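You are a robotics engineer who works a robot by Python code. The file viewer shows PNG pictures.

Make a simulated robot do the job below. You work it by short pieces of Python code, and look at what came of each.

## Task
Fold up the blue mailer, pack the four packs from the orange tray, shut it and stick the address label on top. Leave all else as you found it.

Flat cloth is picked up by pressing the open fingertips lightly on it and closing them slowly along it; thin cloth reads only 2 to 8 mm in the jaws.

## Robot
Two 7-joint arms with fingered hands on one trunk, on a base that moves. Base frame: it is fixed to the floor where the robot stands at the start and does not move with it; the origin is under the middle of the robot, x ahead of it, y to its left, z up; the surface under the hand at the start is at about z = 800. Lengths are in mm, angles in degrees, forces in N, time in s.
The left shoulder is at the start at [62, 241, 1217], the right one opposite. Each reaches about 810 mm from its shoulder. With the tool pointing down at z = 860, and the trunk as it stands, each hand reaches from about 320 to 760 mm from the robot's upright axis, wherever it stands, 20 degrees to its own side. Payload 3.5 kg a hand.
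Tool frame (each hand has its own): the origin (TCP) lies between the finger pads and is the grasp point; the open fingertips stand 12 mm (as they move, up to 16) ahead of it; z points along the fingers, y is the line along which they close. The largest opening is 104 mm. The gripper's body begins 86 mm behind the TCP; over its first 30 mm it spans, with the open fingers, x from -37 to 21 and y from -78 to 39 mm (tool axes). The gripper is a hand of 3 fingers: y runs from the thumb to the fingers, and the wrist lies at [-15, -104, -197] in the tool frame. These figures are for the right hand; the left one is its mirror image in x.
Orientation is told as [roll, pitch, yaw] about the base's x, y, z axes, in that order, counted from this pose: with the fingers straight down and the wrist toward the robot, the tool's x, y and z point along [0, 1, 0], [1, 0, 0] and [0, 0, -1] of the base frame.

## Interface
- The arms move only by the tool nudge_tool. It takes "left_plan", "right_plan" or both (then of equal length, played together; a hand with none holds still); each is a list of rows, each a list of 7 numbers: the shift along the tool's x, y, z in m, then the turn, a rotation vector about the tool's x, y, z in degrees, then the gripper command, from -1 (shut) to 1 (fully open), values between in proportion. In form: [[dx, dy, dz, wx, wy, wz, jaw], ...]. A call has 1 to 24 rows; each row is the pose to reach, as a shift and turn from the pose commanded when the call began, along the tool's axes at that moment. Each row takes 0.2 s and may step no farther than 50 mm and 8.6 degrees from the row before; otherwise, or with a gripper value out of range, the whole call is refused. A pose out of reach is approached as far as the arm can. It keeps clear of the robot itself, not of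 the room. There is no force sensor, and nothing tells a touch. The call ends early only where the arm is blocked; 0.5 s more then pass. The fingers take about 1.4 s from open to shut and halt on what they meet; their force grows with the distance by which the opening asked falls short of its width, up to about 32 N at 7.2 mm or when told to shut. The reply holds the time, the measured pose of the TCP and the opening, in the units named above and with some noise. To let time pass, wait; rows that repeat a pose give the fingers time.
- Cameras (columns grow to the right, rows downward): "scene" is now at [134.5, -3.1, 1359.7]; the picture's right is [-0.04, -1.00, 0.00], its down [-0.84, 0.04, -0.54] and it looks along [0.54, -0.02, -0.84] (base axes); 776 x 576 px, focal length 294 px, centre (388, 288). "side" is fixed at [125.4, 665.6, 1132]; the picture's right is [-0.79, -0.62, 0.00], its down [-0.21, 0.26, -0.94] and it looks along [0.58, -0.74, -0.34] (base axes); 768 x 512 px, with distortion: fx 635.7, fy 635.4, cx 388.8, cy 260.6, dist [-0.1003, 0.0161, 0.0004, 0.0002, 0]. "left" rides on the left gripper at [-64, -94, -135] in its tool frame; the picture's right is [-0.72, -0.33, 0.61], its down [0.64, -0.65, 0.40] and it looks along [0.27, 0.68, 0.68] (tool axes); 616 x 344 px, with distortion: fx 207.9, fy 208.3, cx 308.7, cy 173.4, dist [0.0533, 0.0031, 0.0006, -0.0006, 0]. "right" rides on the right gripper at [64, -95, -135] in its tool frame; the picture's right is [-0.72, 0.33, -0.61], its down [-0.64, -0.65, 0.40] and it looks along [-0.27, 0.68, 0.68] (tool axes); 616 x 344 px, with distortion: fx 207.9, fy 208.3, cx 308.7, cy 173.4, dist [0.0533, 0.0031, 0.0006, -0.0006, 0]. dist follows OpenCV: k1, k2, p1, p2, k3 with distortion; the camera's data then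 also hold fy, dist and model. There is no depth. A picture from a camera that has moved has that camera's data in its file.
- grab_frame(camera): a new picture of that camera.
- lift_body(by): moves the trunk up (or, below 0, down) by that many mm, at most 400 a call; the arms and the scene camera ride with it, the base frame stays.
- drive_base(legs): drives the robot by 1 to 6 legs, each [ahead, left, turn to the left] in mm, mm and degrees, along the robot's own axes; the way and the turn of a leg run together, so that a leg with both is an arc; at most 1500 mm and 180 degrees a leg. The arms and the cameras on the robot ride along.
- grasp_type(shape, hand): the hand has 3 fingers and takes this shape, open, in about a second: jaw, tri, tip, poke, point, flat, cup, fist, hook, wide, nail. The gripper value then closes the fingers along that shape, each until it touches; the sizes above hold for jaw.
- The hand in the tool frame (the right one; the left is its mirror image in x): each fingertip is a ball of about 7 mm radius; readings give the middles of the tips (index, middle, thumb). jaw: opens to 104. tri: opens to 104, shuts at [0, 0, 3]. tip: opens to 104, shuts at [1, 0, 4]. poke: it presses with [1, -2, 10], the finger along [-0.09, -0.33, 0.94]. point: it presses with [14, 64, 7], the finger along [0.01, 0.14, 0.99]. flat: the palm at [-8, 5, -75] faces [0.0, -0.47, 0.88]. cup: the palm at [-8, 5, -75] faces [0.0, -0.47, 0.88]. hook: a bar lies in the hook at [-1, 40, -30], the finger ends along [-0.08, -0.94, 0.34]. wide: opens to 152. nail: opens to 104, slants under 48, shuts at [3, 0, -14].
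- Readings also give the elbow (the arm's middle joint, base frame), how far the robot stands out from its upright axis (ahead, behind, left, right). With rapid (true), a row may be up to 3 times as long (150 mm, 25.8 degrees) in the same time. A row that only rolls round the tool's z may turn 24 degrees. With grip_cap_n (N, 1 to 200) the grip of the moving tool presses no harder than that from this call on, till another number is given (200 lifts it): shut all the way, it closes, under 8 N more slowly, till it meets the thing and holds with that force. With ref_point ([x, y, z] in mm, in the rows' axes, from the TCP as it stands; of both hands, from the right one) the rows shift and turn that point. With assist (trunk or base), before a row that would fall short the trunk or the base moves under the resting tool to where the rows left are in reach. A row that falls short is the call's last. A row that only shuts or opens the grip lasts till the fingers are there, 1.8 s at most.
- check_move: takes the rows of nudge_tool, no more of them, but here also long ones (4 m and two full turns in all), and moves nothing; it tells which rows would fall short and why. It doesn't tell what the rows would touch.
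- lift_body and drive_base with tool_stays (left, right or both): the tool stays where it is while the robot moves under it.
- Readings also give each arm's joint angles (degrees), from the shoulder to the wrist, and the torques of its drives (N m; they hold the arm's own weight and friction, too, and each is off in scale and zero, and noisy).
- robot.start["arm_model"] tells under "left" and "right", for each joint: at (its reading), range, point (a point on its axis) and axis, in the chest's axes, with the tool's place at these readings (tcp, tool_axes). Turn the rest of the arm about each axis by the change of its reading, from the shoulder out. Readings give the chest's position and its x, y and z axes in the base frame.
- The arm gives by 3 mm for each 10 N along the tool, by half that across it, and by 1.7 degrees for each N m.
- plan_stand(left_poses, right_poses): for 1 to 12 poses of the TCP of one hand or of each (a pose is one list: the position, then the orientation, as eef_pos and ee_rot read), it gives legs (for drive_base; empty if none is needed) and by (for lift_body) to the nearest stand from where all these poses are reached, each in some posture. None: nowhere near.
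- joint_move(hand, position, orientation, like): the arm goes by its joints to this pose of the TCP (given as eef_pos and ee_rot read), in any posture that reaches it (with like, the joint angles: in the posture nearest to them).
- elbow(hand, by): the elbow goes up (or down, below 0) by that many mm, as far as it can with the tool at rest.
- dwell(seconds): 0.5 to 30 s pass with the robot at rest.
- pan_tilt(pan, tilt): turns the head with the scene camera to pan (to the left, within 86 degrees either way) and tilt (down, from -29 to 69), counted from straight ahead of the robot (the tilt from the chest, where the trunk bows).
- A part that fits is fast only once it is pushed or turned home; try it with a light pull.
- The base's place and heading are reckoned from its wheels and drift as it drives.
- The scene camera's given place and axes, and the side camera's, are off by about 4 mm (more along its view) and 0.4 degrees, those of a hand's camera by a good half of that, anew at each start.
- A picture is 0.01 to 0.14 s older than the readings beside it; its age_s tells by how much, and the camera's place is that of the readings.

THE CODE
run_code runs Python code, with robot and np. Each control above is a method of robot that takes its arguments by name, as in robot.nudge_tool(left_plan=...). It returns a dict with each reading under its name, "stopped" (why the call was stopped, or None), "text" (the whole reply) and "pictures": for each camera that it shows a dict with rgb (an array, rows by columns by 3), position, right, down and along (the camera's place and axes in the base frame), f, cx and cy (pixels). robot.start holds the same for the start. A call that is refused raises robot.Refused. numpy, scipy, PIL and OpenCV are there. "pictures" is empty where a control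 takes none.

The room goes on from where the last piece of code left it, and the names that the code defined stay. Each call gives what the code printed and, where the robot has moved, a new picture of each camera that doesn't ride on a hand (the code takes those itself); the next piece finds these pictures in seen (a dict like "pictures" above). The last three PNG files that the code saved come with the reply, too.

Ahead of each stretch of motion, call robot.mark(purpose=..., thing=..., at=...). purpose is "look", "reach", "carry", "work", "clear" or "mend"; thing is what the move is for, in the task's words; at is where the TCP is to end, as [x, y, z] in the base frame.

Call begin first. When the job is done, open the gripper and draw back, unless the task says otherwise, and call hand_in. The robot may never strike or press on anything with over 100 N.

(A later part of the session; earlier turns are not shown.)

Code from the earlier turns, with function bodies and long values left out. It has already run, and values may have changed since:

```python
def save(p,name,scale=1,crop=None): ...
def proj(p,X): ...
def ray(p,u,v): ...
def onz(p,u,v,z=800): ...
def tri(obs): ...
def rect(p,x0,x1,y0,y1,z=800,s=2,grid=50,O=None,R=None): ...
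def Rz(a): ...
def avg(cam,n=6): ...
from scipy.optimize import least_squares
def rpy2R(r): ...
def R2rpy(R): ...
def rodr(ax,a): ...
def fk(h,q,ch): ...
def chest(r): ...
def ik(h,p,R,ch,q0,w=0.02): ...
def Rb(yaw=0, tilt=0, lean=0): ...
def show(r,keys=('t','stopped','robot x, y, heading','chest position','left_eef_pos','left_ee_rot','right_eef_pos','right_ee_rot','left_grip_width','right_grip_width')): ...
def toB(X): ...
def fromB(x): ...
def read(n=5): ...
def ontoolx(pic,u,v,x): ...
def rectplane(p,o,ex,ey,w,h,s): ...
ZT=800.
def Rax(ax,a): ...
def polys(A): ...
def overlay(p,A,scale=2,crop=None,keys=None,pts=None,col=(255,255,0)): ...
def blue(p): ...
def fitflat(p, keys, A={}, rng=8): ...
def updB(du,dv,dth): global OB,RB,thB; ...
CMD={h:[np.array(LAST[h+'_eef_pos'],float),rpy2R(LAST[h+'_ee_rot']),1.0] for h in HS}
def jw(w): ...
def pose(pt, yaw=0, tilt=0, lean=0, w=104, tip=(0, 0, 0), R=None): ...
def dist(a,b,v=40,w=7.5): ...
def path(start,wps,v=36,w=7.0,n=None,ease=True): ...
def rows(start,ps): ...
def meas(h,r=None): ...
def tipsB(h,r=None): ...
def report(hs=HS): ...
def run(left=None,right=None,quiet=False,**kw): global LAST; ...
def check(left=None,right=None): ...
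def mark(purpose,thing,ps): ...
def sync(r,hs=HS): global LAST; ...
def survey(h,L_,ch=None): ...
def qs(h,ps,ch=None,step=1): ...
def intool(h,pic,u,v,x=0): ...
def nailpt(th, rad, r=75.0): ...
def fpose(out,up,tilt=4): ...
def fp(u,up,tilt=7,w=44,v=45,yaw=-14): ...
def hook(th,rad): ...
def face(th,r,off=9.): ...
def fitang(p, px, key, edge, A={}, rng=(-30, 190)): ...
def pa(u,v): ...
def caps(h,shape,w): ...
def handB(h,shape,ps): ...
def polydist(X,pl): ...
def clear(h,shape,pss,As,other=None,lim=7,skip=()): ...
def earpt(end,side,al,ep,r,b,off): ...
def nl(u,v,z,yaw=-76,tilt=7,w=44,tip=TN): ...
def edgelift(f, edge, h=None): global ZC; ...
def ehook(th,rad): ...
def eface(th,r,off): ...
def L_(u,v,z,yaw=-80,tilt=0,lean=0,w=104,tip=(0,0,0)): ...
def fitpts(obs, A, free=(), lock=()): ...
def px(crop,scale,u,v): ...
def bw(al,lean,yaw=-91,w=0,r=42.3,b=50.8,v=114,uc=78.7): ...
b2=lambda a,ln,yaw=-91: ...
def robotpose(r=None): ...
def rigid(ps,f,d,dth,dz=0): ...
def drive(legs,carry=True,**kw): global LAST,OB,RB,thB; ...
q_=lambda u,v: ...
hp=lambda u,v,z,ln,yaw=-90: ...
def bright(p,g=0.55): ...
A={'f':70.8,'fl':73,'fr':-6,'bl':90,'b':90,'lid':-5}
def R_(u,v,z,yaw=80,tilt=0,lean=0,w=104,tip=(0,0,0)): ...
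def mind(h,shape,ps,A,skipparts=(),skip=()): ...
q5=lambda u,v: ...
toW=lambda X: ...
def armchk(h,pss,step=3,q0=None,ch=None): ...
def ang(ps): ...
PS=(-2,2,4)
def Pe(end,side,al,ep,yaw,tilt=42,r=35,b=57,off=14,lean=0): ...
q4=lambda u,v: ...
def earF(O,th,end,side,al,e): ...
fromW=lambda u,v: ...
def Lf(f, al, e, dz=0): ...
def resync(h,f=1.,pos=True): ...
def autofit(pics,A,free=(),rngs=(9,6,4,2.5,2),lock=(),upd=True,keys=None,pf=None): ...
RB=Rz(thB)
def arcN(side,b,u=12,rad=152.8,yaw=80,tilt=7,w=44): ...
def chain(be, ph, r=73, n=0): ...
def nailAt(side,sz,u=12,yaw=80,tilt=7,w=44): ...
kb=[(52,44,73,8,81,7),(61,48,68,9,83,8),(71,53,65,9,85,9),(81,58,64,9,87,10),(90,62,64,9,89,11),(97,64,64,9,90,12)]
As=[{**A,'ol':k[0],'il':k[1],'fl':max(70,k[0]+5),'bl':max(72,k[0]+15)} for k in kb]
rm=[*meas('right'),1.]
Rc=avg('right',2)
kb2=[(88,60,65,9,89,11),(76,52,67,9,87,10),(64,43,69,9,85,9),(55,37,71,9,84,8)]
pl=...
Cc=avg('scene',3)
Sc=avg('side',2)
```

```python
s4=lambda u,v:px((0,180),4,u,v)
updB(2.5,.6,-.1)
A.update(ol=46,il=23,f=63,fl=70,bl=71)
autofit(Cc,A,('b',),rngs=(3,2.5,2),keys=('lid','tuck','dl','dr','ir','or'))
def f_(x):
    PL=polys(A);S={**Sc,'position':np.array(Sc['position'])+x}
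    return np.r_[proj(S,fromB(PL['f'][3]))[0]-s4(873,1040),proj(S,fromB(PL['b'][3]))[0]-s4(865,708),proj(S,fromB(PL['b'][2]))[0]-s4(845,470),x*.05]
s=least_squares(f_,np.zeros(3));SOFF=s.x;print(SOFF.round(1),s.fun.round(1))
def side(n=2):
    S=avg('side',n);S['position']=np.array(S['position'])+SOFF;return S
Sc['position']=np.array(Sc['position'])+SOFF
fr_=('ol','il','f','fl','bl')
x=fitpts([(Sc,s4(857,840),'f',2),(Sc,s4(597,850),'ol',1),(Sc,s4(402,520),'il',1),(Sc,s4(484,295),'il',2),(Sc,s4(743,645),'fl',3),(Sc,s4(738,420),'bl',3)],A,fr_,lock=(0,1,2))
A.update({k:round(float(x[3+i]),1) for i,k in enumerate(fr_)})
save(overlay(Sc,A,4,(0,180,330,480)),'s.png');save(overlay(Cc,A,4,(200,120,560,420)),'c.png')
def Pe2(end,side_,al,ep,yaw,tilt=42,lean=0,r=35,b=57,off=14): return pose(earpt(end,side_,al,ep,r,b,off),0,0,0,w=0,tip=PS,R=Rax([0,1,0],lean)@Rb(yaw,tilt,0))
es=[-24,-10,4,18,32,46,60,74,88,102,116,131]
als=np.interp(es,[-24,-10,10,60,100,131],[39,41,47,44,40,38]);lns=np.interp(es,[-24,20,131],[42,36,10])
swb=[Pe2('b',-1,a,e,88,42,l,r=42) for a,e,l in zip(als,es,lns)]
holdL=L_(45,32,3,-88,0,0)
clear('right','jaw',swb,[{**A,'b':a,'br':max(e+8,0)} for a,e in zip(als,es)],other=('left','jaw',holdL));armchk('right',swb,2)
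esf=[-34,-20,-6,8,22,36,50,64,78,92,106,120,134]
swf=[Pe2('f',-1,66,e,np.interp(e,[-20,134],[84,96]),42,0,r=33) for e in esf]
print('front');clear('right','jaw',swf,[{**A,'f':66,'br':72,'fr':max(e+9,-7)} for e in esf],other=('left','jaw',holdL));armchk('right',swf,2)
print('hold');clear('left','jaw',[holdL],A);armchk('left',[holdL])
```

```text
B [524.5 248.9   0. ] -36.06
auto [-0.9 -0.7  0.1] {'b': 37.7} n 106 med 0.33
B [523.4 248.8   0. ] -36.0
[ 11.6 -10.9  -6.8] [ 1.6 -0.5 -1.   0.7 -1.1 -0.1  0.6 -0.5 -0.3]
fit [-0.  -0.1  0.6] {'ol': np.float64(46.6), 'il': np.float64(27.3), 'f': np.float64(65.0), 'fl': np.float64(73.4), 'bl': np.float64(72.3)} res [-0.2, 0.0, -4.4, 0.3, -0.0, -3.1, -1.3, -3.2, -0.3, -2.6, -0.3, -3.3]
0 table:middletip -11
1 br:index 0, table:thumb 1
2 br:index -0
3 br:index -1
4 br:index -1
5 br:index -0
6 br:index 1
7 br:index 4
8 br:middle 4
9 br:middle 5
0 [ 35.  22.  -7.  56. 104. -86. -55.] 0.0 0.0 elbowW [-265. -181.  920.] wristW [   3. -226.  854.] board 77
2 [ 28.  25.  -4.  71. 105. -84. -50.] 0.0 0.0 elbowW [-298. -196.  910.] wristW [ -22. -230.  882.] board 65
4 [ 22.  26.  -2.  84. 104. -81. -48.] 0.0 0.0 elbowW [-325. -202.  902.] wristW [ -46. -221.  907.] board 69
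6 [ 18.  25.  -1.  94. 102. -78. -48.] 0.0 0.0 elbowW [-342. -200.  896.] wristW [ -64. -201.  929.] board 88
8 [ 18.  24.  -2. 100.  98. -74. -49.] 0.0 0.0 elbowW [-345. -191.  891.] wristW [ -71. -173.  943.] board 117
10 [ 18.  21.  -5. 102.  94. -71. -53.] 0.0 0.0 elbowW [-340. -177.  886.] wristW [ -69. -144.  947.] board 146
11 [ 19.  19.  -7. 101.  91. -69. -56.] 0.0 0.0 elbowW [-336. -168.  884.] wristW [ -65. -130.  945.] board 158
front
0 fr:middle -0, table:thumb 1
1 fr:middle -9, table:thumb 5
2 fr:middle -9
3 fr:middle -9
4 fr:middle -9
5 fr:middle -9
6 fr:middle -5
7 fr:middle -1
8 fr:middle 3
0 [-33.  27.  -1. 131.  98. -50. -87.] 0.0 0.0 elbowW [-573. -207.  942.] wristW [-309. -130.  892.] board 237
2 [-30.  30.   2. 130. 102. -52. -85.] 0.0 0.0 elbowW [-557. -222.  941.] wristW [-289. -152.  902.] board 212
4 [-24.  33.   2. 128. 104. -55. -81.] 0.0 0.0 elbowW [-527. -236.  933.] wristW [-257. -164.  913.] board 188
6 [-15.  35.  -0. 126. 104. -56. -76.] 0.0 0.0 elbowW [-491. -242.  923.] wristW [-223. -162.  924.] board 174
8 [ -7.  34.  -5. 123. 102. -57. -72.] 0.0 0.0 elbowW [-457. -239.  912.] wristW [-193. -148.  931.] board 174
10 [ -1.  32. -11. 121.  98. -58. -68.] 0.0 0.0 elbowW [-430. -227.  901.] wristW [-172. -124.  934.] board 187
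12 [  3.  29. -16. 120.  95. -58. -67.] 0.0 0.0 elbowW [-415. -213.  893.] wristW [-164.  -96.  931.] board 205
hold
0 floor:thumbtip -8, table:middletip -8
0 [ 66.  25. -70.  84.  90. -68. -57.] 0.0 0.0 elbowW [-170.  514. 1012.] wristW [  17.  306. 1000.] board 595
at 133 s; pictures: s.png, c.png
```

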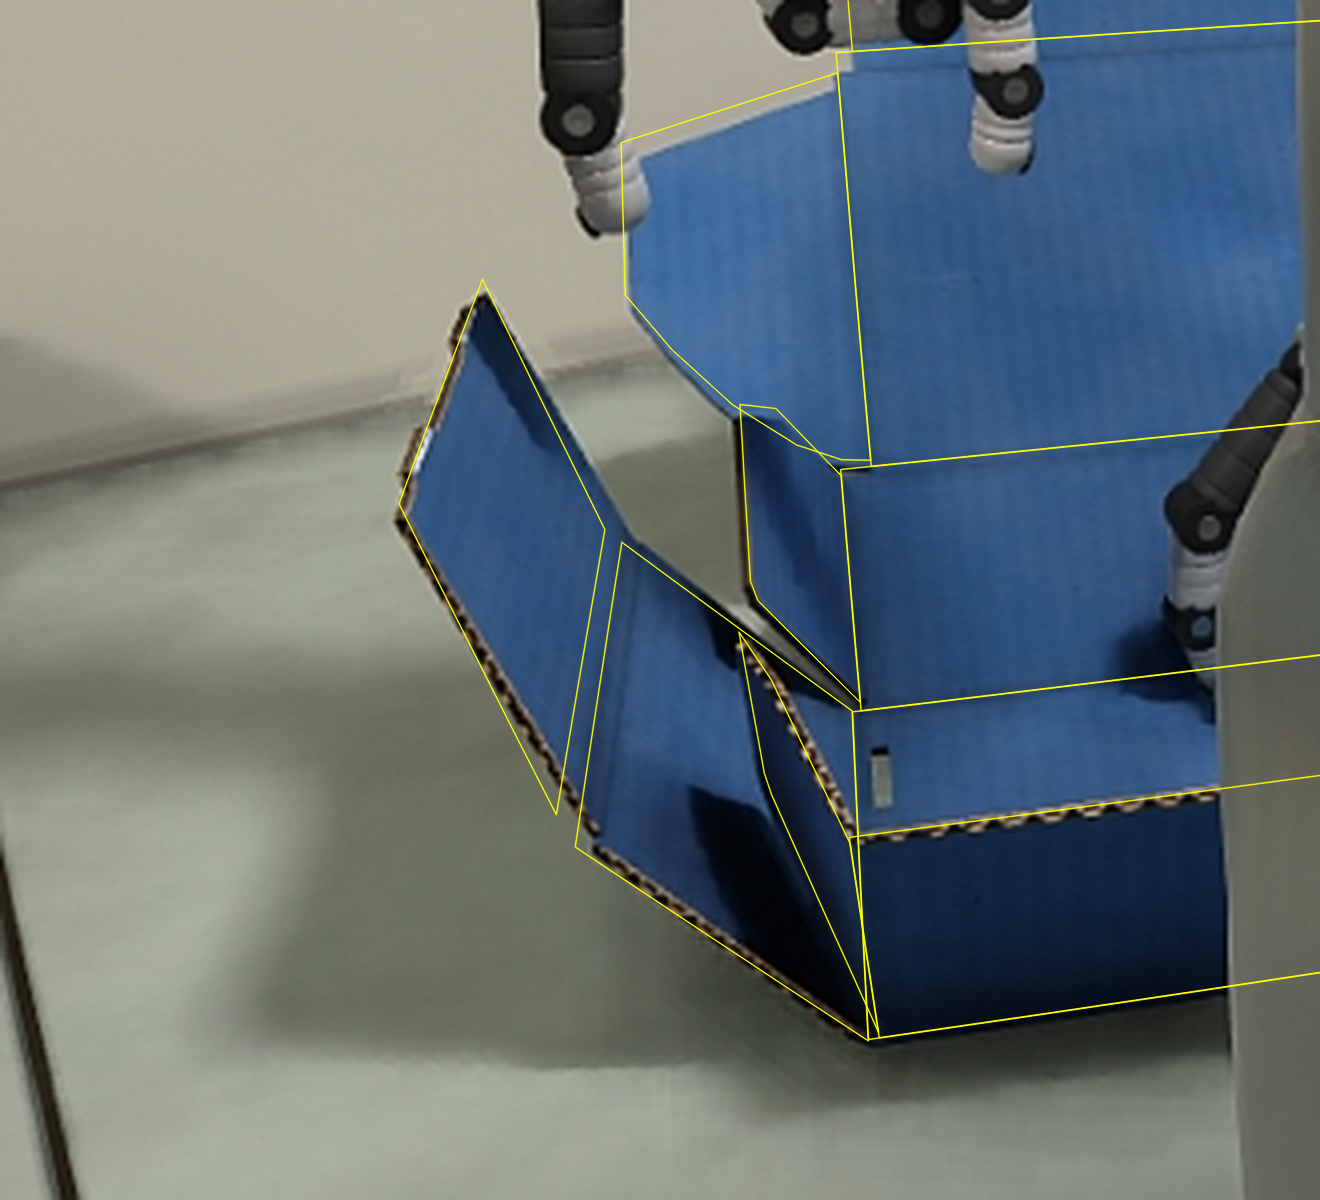

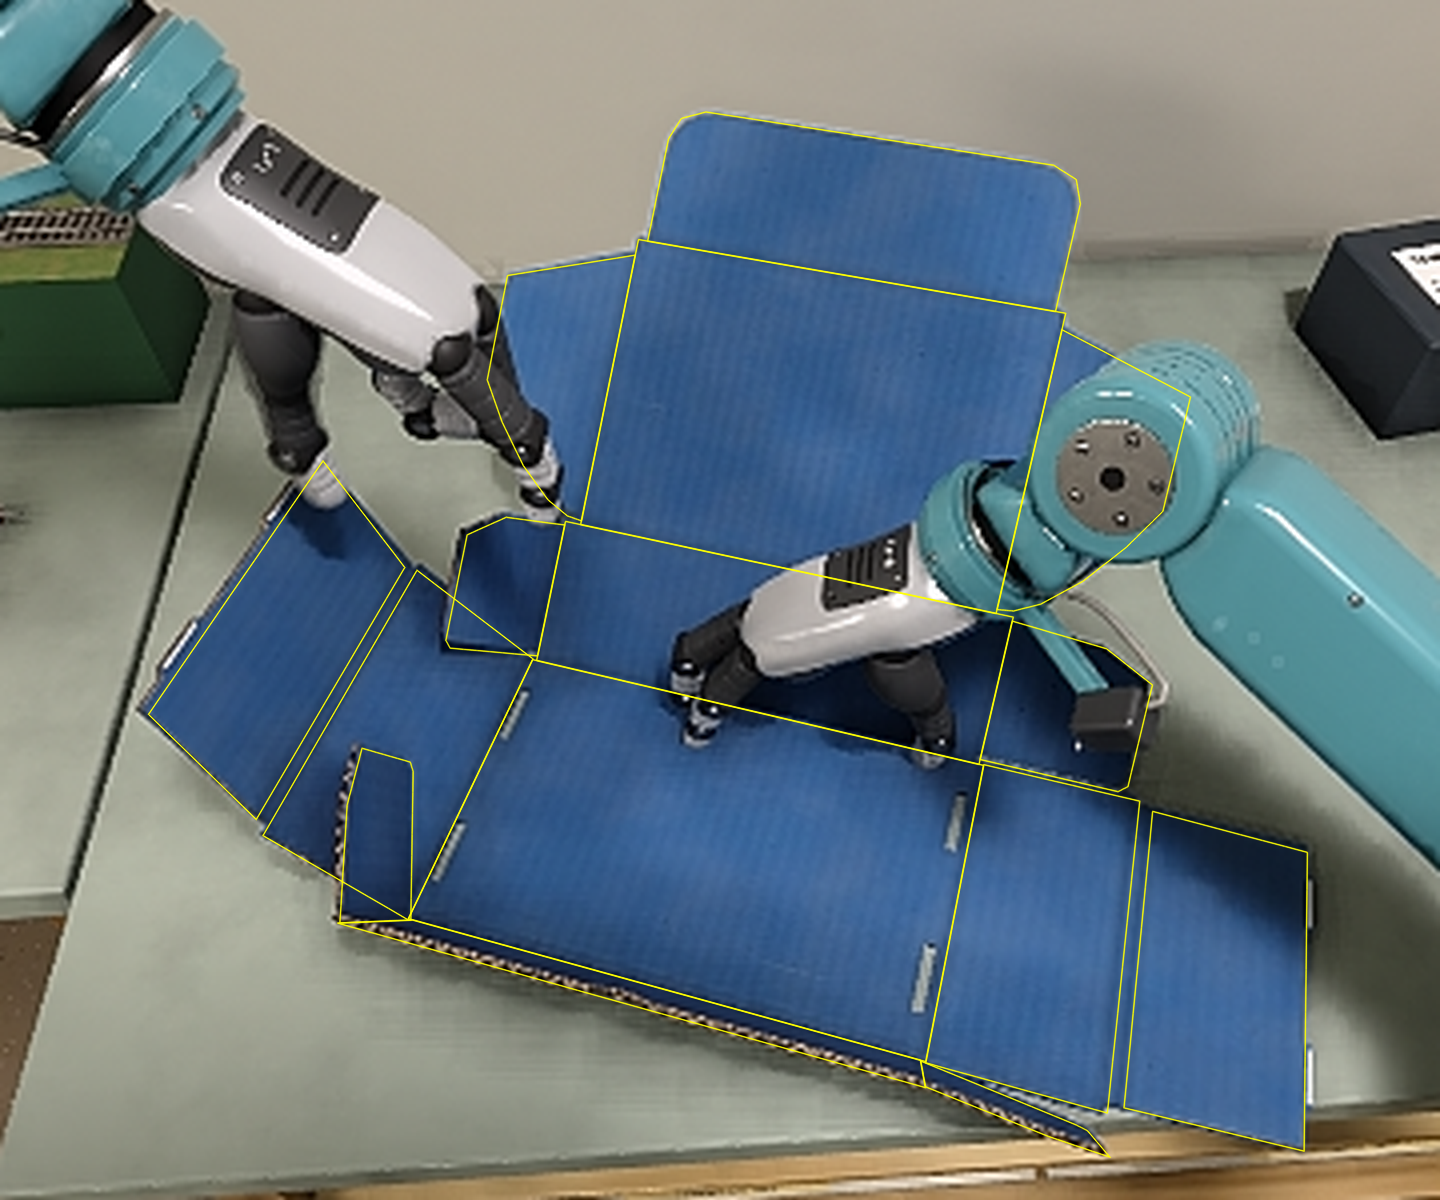

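```python
A.update(ol=47,il=24,f=66)
resync('left',.8)
CMD['right'][0]=CMD['right'][0]+RB@[0,0,0]
st=Pe2('b',-1,38,0,88,38,46,r=52,b=56,off=21)
pre=Pe2('b',-1,38,0,88,34,40,r=56,b=108,off=17)
c=CMD['right']
wr=[[c[0]+RB@[-6,0,40],c[1],1.],R_(55,-130,112,95,8,0,w=60),pose((112,-240,72),0,0,0,w=5,tip=PS,R=Rax([0,1,0],22)@Rb(90,26,0)),pre,st]
pr=path(c,wr,v=36)
holdL=L_(45,32,2.5,-88,0,0)
wl=[L_(42,70,140,-86,0,0),L_(45,36,60,-88,0,0),L_(45,32,24,-88,0,0)]
l0=[CMD['left'][0],CMD['left'][1],1.]
pl=[l0]*3+path(l0,wl,v=30)+[L_(45,32,12,-88,0,0),holdL]
print(len(pr),len(pl))
clear('right','jaw',pr,A,other=('left','jaw',pl));print('left');clear('left','jaw',pl,A);armchk('right',pr,3)
es=[0,12,26,40,54,68,82,96,110,124,136]
als=np.interp(es,[0,12,60,100,136],[42,48,44,40,38]);lns=np.interp(es,[0,20,136],[44,38,10]);rs=np.interp(es,[0,40,100],[52,46,40])
swb=[Pe2('b',-1,a,e,88,40,l,r=r_,b=56) for a,e,l,r_ in zip(als,es,lns,rs)]
clear('right','jaw',swb,[{**A,'b':a,'br':e+3} for a,e in zip(als,es)],other=('left','jaw',holdL))
check(right=pr+swb)
```

```text
14 12
12 br:indextip 4, table:middletip 7
13 br:index 0, table:middletip 6
left
10 floor:middletip -1, table:middletip 1
11 floor:middletip -8, table:middletip -8
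0 [ 47.  20. -45.  98.  62. -78. -32.] 0.0 0.0 elbowW [-219. -156.  944.] wristW [ -25.   32. 1019.] board 183
3 [ 45.  32. -33. 115.  73. -83. -26.] 0.0 0.0 elbowW [-240. -218.  960.] wristW [ -61.  -47. 1090.] board 159
6 [ 34.  42. -15. 103.  95. -83. -42.] 0.0 0.0 elbowW [-294. -267.  962.] wristW [ -41. -189. 1053.] board 105
9 [ 32.  39. -10.  79. 107. -88. -51.] 0.0 0.0 elbowW [-296. -256.  951.] wristW [ -17. -271.  966.] board 20
12 [ 38.  29. -14.  56. 109. -89. -51.] 0.0 0.0 elbowW [-259. -211.  940.] wristW [  12. -253.  884.] board 48
13 [ 38.  27. -14.  57. 109. -86. -49.] 0.0 0.0 elbowW [-257. -200.  935.] wristW [  15. -233.  877.] board 66
0 br:index -3
1 br:index -3
2 br:index -5, dr:middle 4
3 br:index -6
4 br:index -6
5 br:index -4
6 br:middle -1
7 br:middle -1
8 br:middle 0
9 br:middletip 3
10 br:middletip 3
right 25 ['every row is in reach']
at 135 s; pictures: scene, side
```

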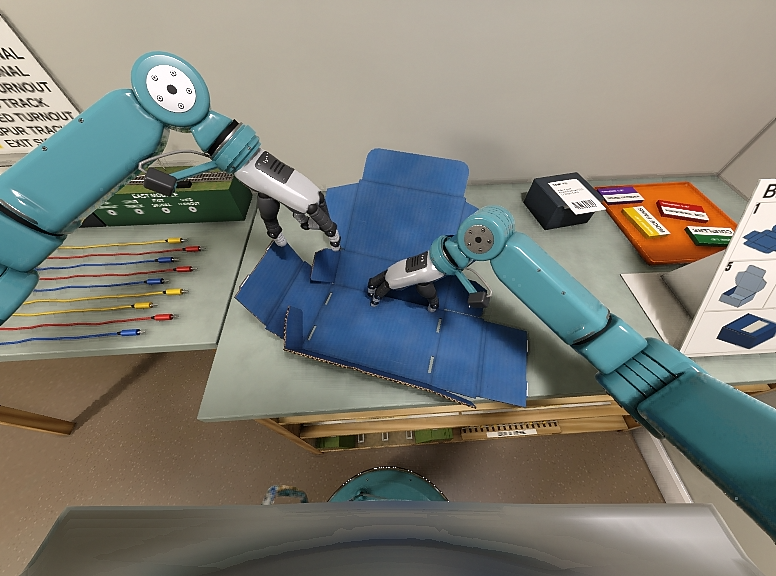

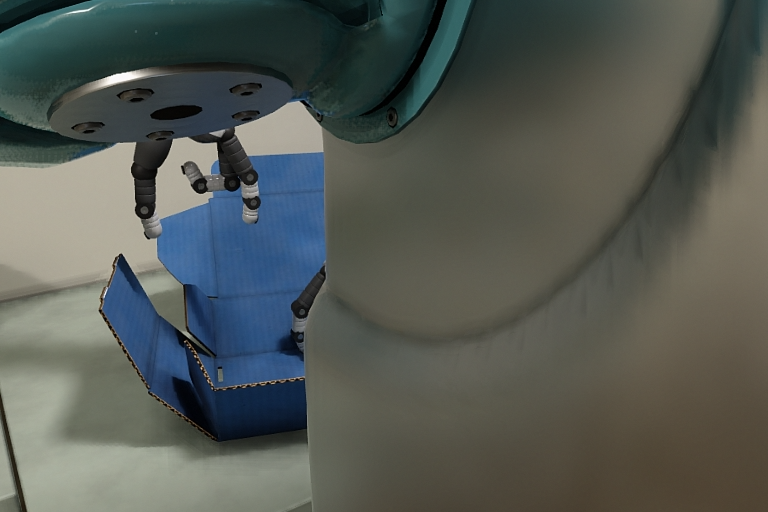

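```python
print(toW(onz(Cc,(678,357),800)).round(),toW(onz(Cc,(621,274),803)).round())
pre=Pe2('b',-1,38,0,88,33,40,r=56,b=96,off=17)
wr=[[c[0]+RB@[-6,0,40],c[1],1.],R_(55,-130,112,95,8,0,w=50),pose((108,-220,76),0,0,0,w=0,tip=PS,R=Rax([0,1,0],20)@Rb(90,24,0)),pre,st]
pr=path(c,wr,v=34)
clear('right','jaw',pr,A,other=('left','jaw',pl));armchk('right',pr[7:],1)
```

```text
Traceback (most recent call last):
  File "code85", line 1, in <module>
    print(toW(onz(Cc,(678,357),800)).round(),toW(onz(Cc,(621,274),803)).round())
              ~~~^^^^^^^^^^^^^^^^^^
  File "code2", line 23, in onz
    o,d=ray(p,u,v); return o+d*(z-o[2])/d[2]
        ~~~^^^^^^^
  File "code2", line 19, in ray
    x=(u-p['cx'])/p['f']; y=(v-p['cy'])/p['f']
       ~^~~~~~~~
TypeError: unsupported operand type(s) for -: 'tuple' and 'float'
at 135 s; pictures: none, as the robot has not moved
```

```python
print(toW(onz(Cc,678,357,800)).round(),toW(onz(Cc,621,274,803)).round())
pre=Pe2('b',-1,38,0,88,33,40,r=56,b=96,off=17)
wr=[[c[0]+RB@[-6,0,40],c[1],1.],R_(55,-130,112,95,8,0,w=50),pose((108,-220,76),0,0,0,w=0,tip=PS,R=Rax([0,1,0],20)@Rb(90,24,0)),pre,st]
pr=path(c,wr,v=34)
clear('right','jaw',pr,A,other=('left','jaw',pl));armchk('right',pr[7:],1)
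```

```text
[-131. -357.  800.] [  56. -338.  803.]
12 br:indextip 3
13 br:index 0, table:middletip 6
0 [ 33.  39. -12.  97.  97. -85. -45.] 0.0 0.0 elbowW [-293. -257.  953.] wristW [ -30. -210. 1034.] board 82
1 [ 32.  38.  -9.  89. 101. -87. -48.] 0.0 0.0 elbowW [-295. -254.  950.] wristW [ -22. -239. 1006.] board 50
2 [ 32.  36. -10.  82. 103. -88. -49.] 0.0 0.0 elbowW [-292. -247.  946.] wristW [ -13. -251.  976.] board 39
3 [ 34.  34. -10.  73. 104. -89. -50.] 0.0 0.0 elbowW [-282. -235.  942.] wristW [  -3. -259.  942.] board 34
4 [ 37.  31. -11.  62. 105. -91. -52.] 0.0 0.0 elbowW [-266. -222.  943.] wristW [   9. -263.  910.] board 36
5 [ 38.  28. -12.  57. 106. -90. -50.] 0.0 0.0 elbowW [-258. -207.  938.] wristW [  14. -251.  887.] board 51
6 [ 38.  25. -12.  57. 106. -87. -49.] 0.0 0.0 elbowW [-257. -196.  933.] wristW [  15. -233.  877.] board 67
at 135 s; pictures: none, as the robot has not moved
```

```python
mark('reach','blue mailer: floor and back-right ear',pr)
r=robot.grasp_type(shape='jaw',hand='left');LAST=r;CMD['left'][2]=1.0
r=run(left=pl,right=pr)
Cc=avg('scene',3);Rc=avg('right',2)
autofit(Cc,A,('b',),rngs=(5,3,2),keys=('lid','tuck','dl','dr','ir','or','br','b'))
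save(overlay(Cc,A,4,(200,120,560,420)),'c.png');save(overlay(Rc,A,2),'r.png');report()
```

```text
["left joints allow a turn about the tool's z of: [120.0, -200.0]", "right joints allow a turn about the tool's z of: [180.0, -20.0]"]
t 139.6
left tcp [46.5 30.  11.8] err [ 1.5 -2.   9.3] rot [-1.6 -0.7 -0.2] w 95.5 tips [[42.9, -26.1, 9.2], [59.5, -27.7, 11.0], [44.4, 89.4, 9.5]] q [66.0, 26.0, -70.0, 84.0, 92.0, -67.0, -58.0]
right tcp [ 128.  -178.    21.8] err [-1.8 -0.   2. ] rot [-0.1  0.1 -0.1] w 0.1 tips [[121.1, -173.6, 25.4], [134.8, -175.8, 11.9], [124.9, -178.6, 18.6]] q [38.0, 27.0, -15.0, 58.0, 110.0, -86.0, -49.0]
auto [1.  0.1 0.1] {'b': 37.4} n 158 med 0.24
B [524.3 248.3   0. ] -35.9
left tcp [45.5 29.8 11.8] err [ 1.5 -2.   9.3] rot [-1.6 -0.7 -0.2] w 95.5 tips [[41.8, -26.3, 9.2], [58.4, -27.9, 11.0], [43.5, 89.2, 9.5]] q [66.0, 26.0, -70.0, 84.0, 92.0, -67.0, -58.0]
right tcp [ 126.6 -178.3   21.8] err [-1.8 -0.   2. ] rot [-0.1  0.1 -0.1] w 0.1 tips [[119.8, -173.9, 25.4], [133.4, -176.1, 11.9], [123.6, -179.0, 18.6]] q [38.0, 27.0, -15.0, 58.0, 110.0, -86.0, -49.0]
at 140 s; pictures: scene, side, c.png, r.png
```

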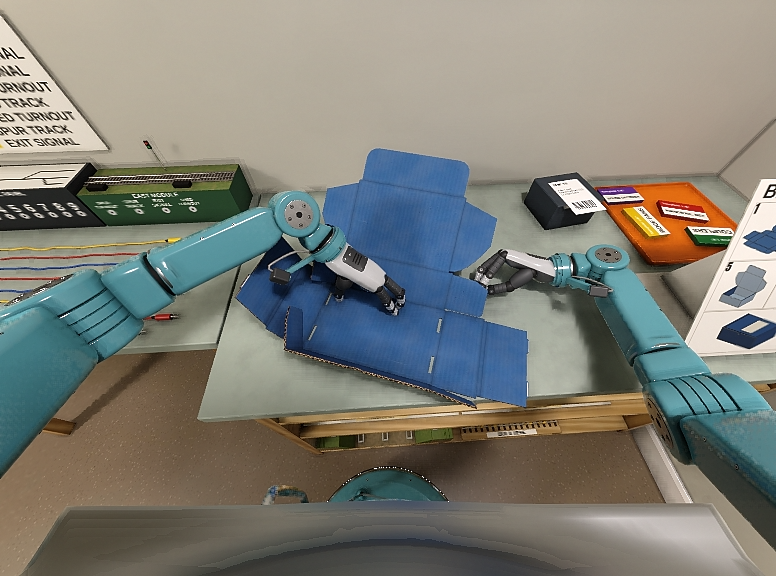

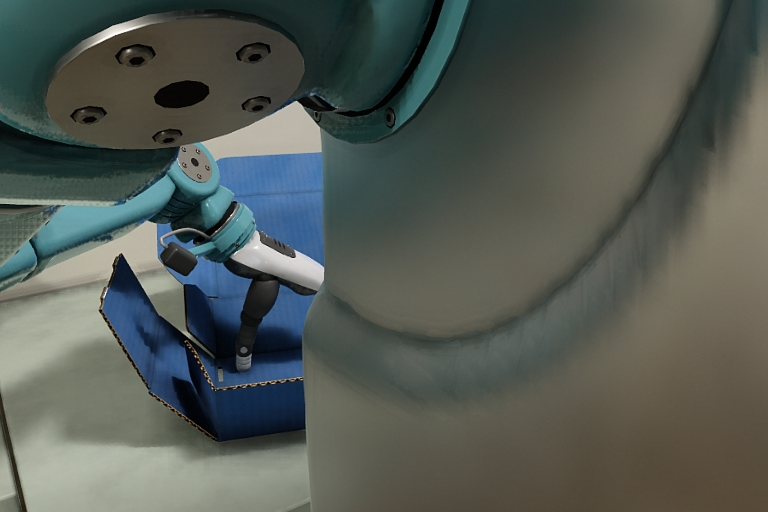

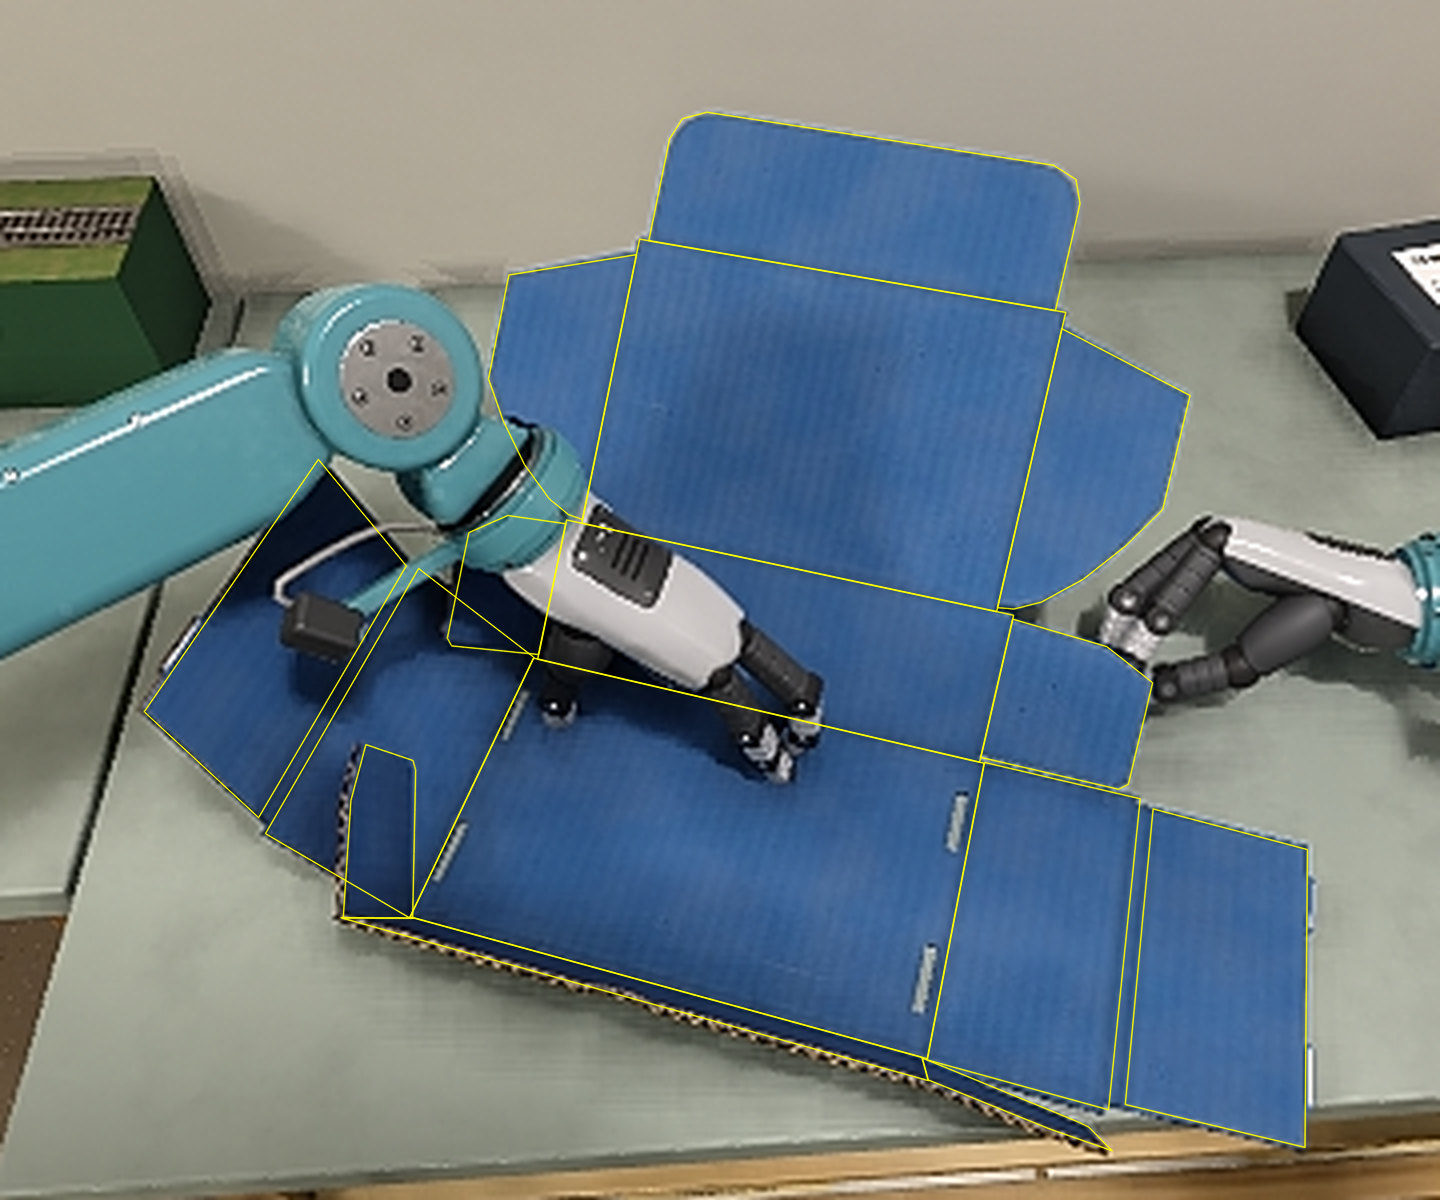

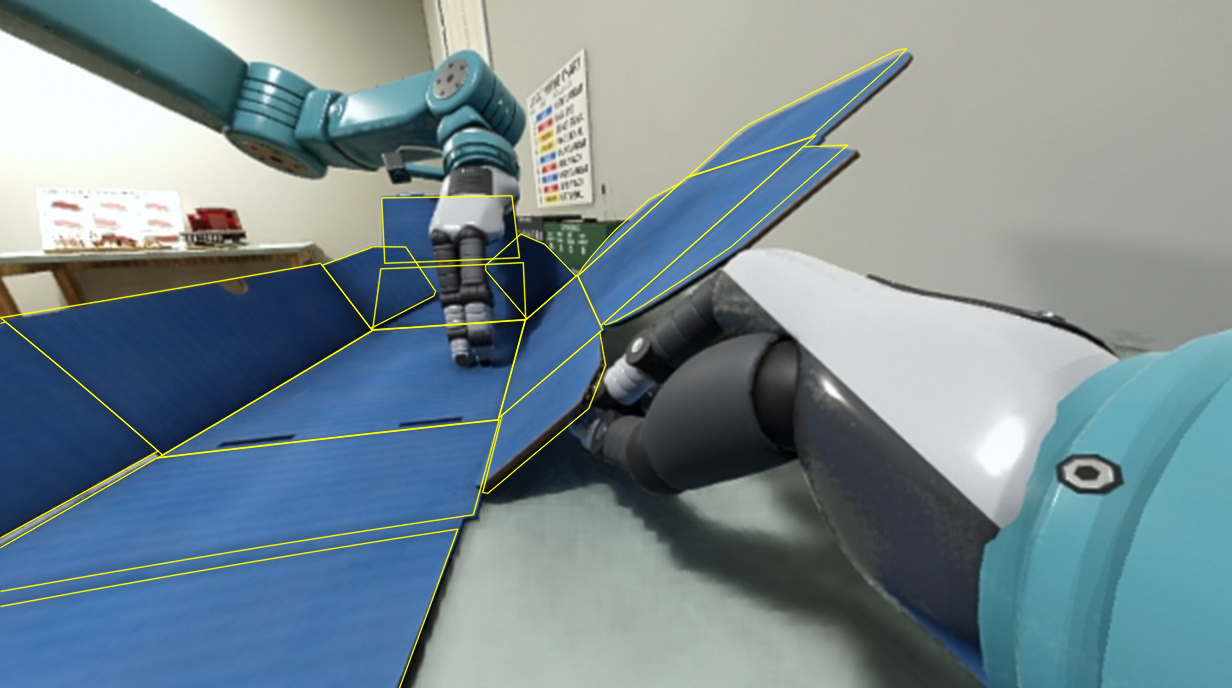

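```python
swb=[Pe2('b',-1,a,e,88,40,l,r=r_,b=56) for a,e,l,r_ in zip(als,es,lns,rs)]
mark('work','blue mailer: back-right ear',swb)
r=run(right=swb[:4])
Cc=avg('scene',2);Rc=avg('right',2);Lc=avg('left',2)
A1={**A,'b':46,'br':45};autofit(Cc,A1,('b',),rngs=(14,9,5,3,2),keys=('lid','tuck','dl','dr','ir','or'),upd=False)
save(overlay(Cc,A1,4,(200,120,560,420)),'c.png');save(overlay(Rc,A1,2),'r.png')
```

```text
["right joints allow a turn about the tool's z of: [240.0, -110.0]"]
t 142.5
left tcp [45.5 32.2 13.5] err [ 1.5  0.4 11. ] rot [-1.6 -0.6 -0.3] w 92.8 tips [[40.4, -25.3, 11.9], [58.4, -27.5, 10.9], [44.0, 88.8, 11.0]] q [66.0, 26.0, -70.0, 84.0, 92.0, -68.0, -58.0]
right tcp [  89.8 -172.7   56.4] err [0.6 1.2 1.7] rot [ 0.2 -0.2 -0.2] w 0.1 tips [[82.9, -170.2, 59.4], [98.4, -171.2, 48.6], [90.7, -173.0, 53.7]] q [24.0, 31.0, -9.0, 85.0, 109.0, -76.0, -47.0]
auto [ 1.2  0.2 -0.1] {'b': 52.3} n 141 med 0.32
at 143 s; pictures: scene, side, c.png, r.png
```

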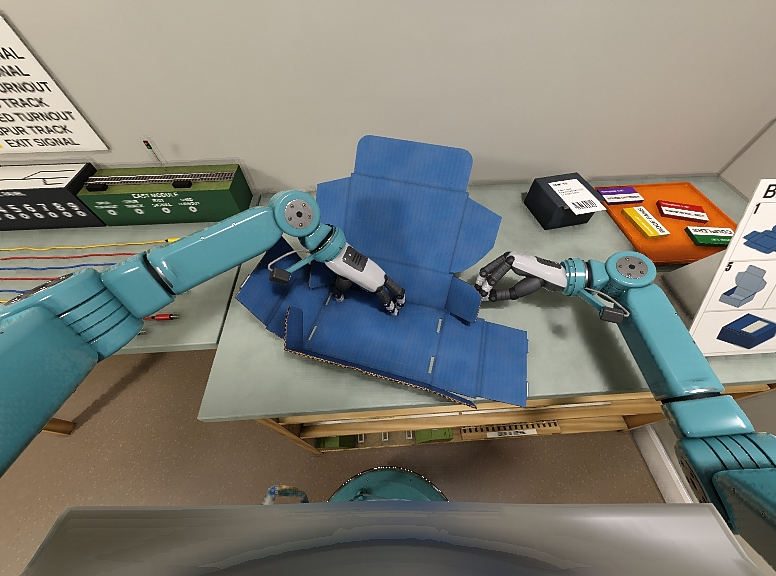

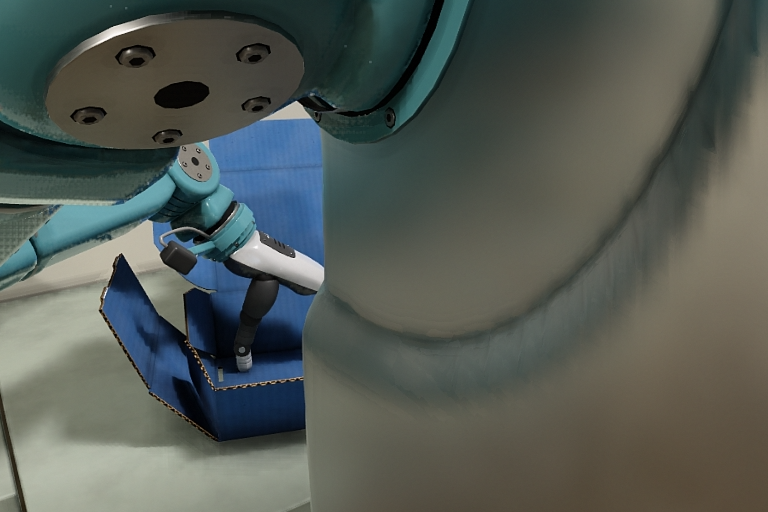

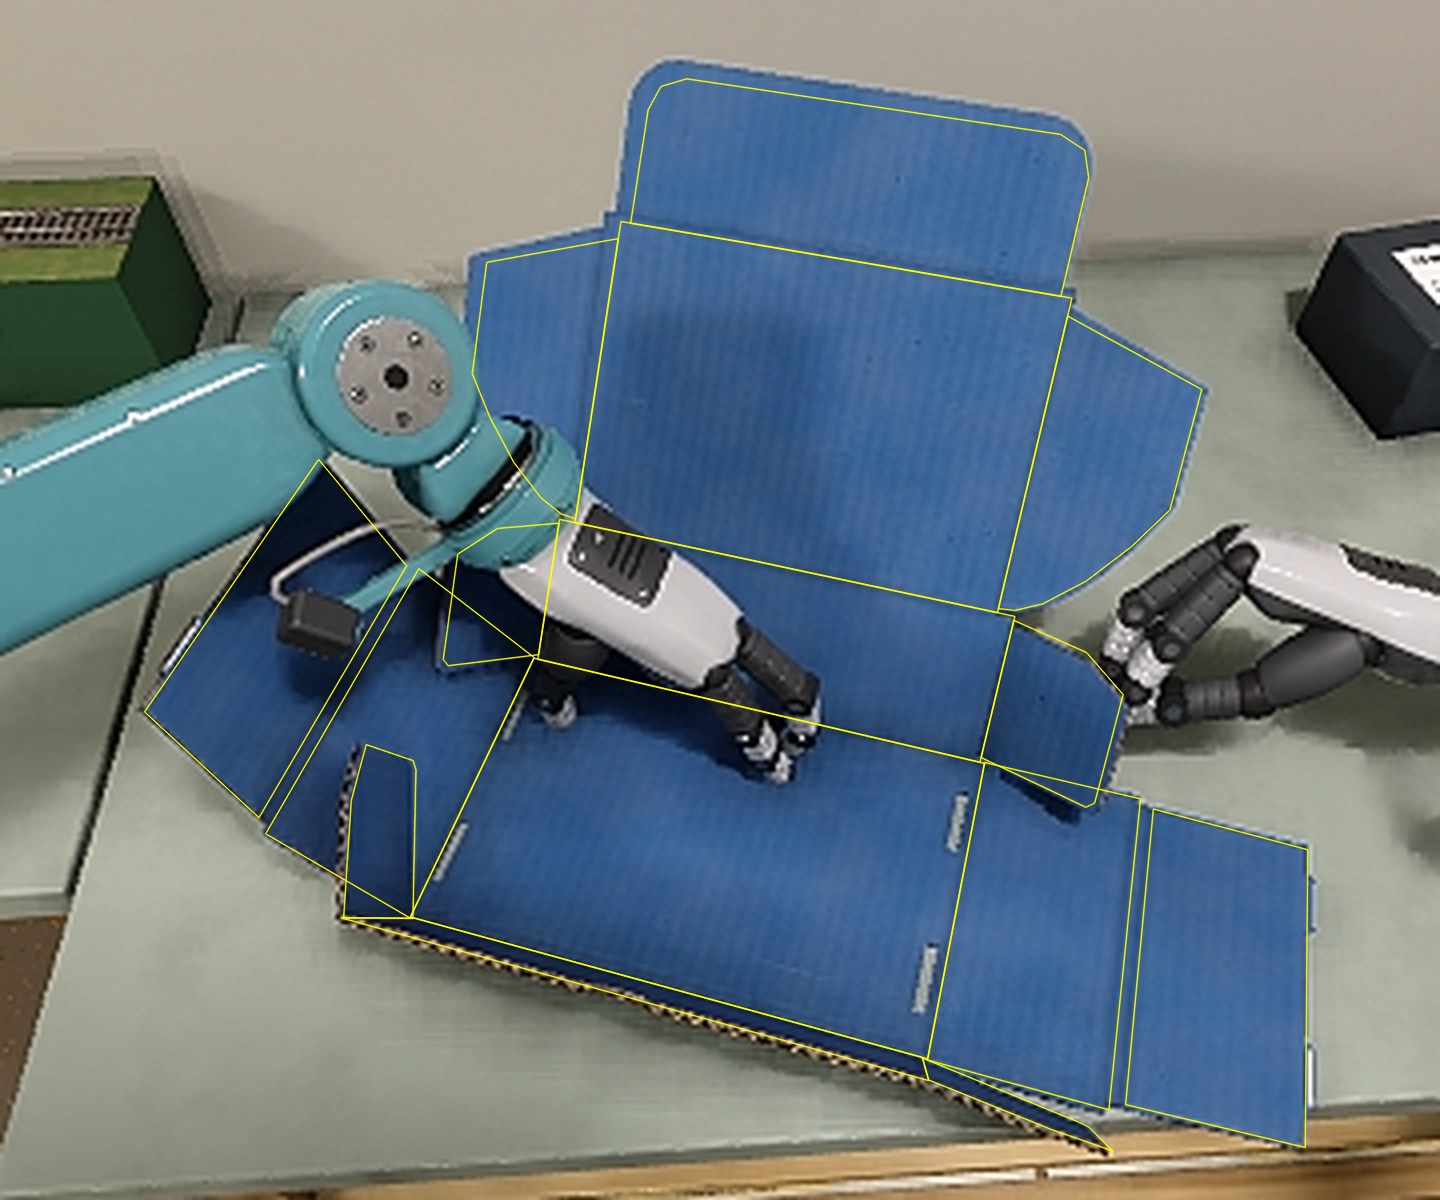

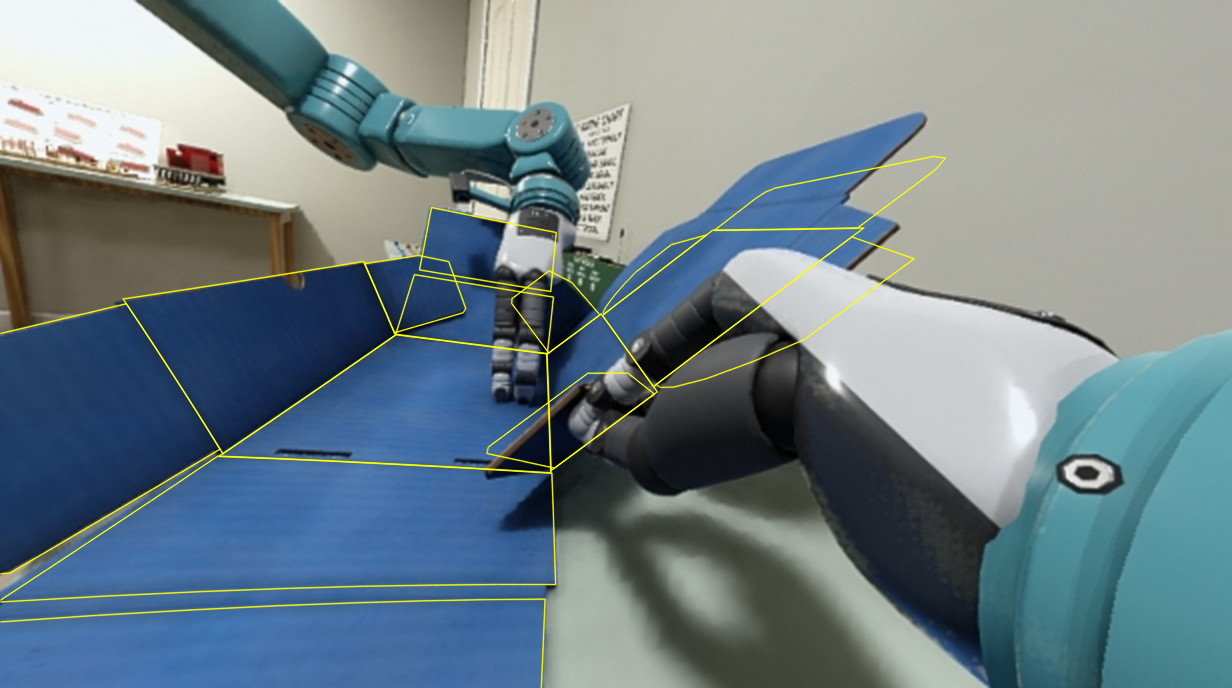

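```python
es2=[54,68,82,96,110,124,137]
als2=np.interp(es2,[54,100,137],[49,44,40]);lns2=np.interp(es2,[20,136],[38,10]);rs2=np.interp(es2,[54,100],[42,36])
sw=[Pe2('b',-1,a,e,88,40,l,r=r_,b=55) for a,e,l,r_ in zip(als2,es2,lns2,rs2)]
clear('right','jaw',sw,[{**A,'b':a,'br':e+3} for a,e in zip(als2,es2)],other=('left','jaw',[*meas('left'),1.]))
r=run(right=sw)
Cc=avg('scene',2);Lc=avg('left',2)
A1={**A,'b':40,'br':138};autofit(Cc,A1,('b',),rngs=(9,5,3,2),keys=('lid','tuck','dl','dr','ir','or'))
save(overlay(Cc,A1,4,(200,120,560,420)),'c.png');save(overlay(Lc,A1,2),'l.png')
```

```text
0 br:index -5
1 br:index -3
2 br:middle -2
3 br:middle -2
4 br:middle -0
5 br:middle 2
6 br:middletip 3
["right joints allow a turn about the tool's z of: [120.0, -150.0]"]
t 147.0
left tcp [45.6 31.5 12. ] err [ 1.6 -0.3  9.5] rot [-1.2 -0.5 -0.2] w 91.9 tips [[40.6, -26.0, 10.0], [58.1, -27.1, 10.4], [44.1, 87.5, 10.1]] q [67.0, 26.0, -70.0, 84.0, 92.0, -68.0, -57.0]
right tcp [ 71.9 -90.5  63.6] err [0.8 0.8 0.3] rot [ 0.1  0.3 -0. ] w 0.1 tips [[64.3, -88.0, 63.7], [82.8, -89.0, 59.7], [73.8, -90.8, 61.5]] q [21.0, 25.0, -14.0, 101.0, 94.0, -63.0, -55.0]
auto [ 0.3 -0.3  0. ] {'b': 38.8} n 148 med 0.23
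B [524.4 247.9   0. ] -35.89
at 148 s; pictures: scene, side, c.png, l.png
```

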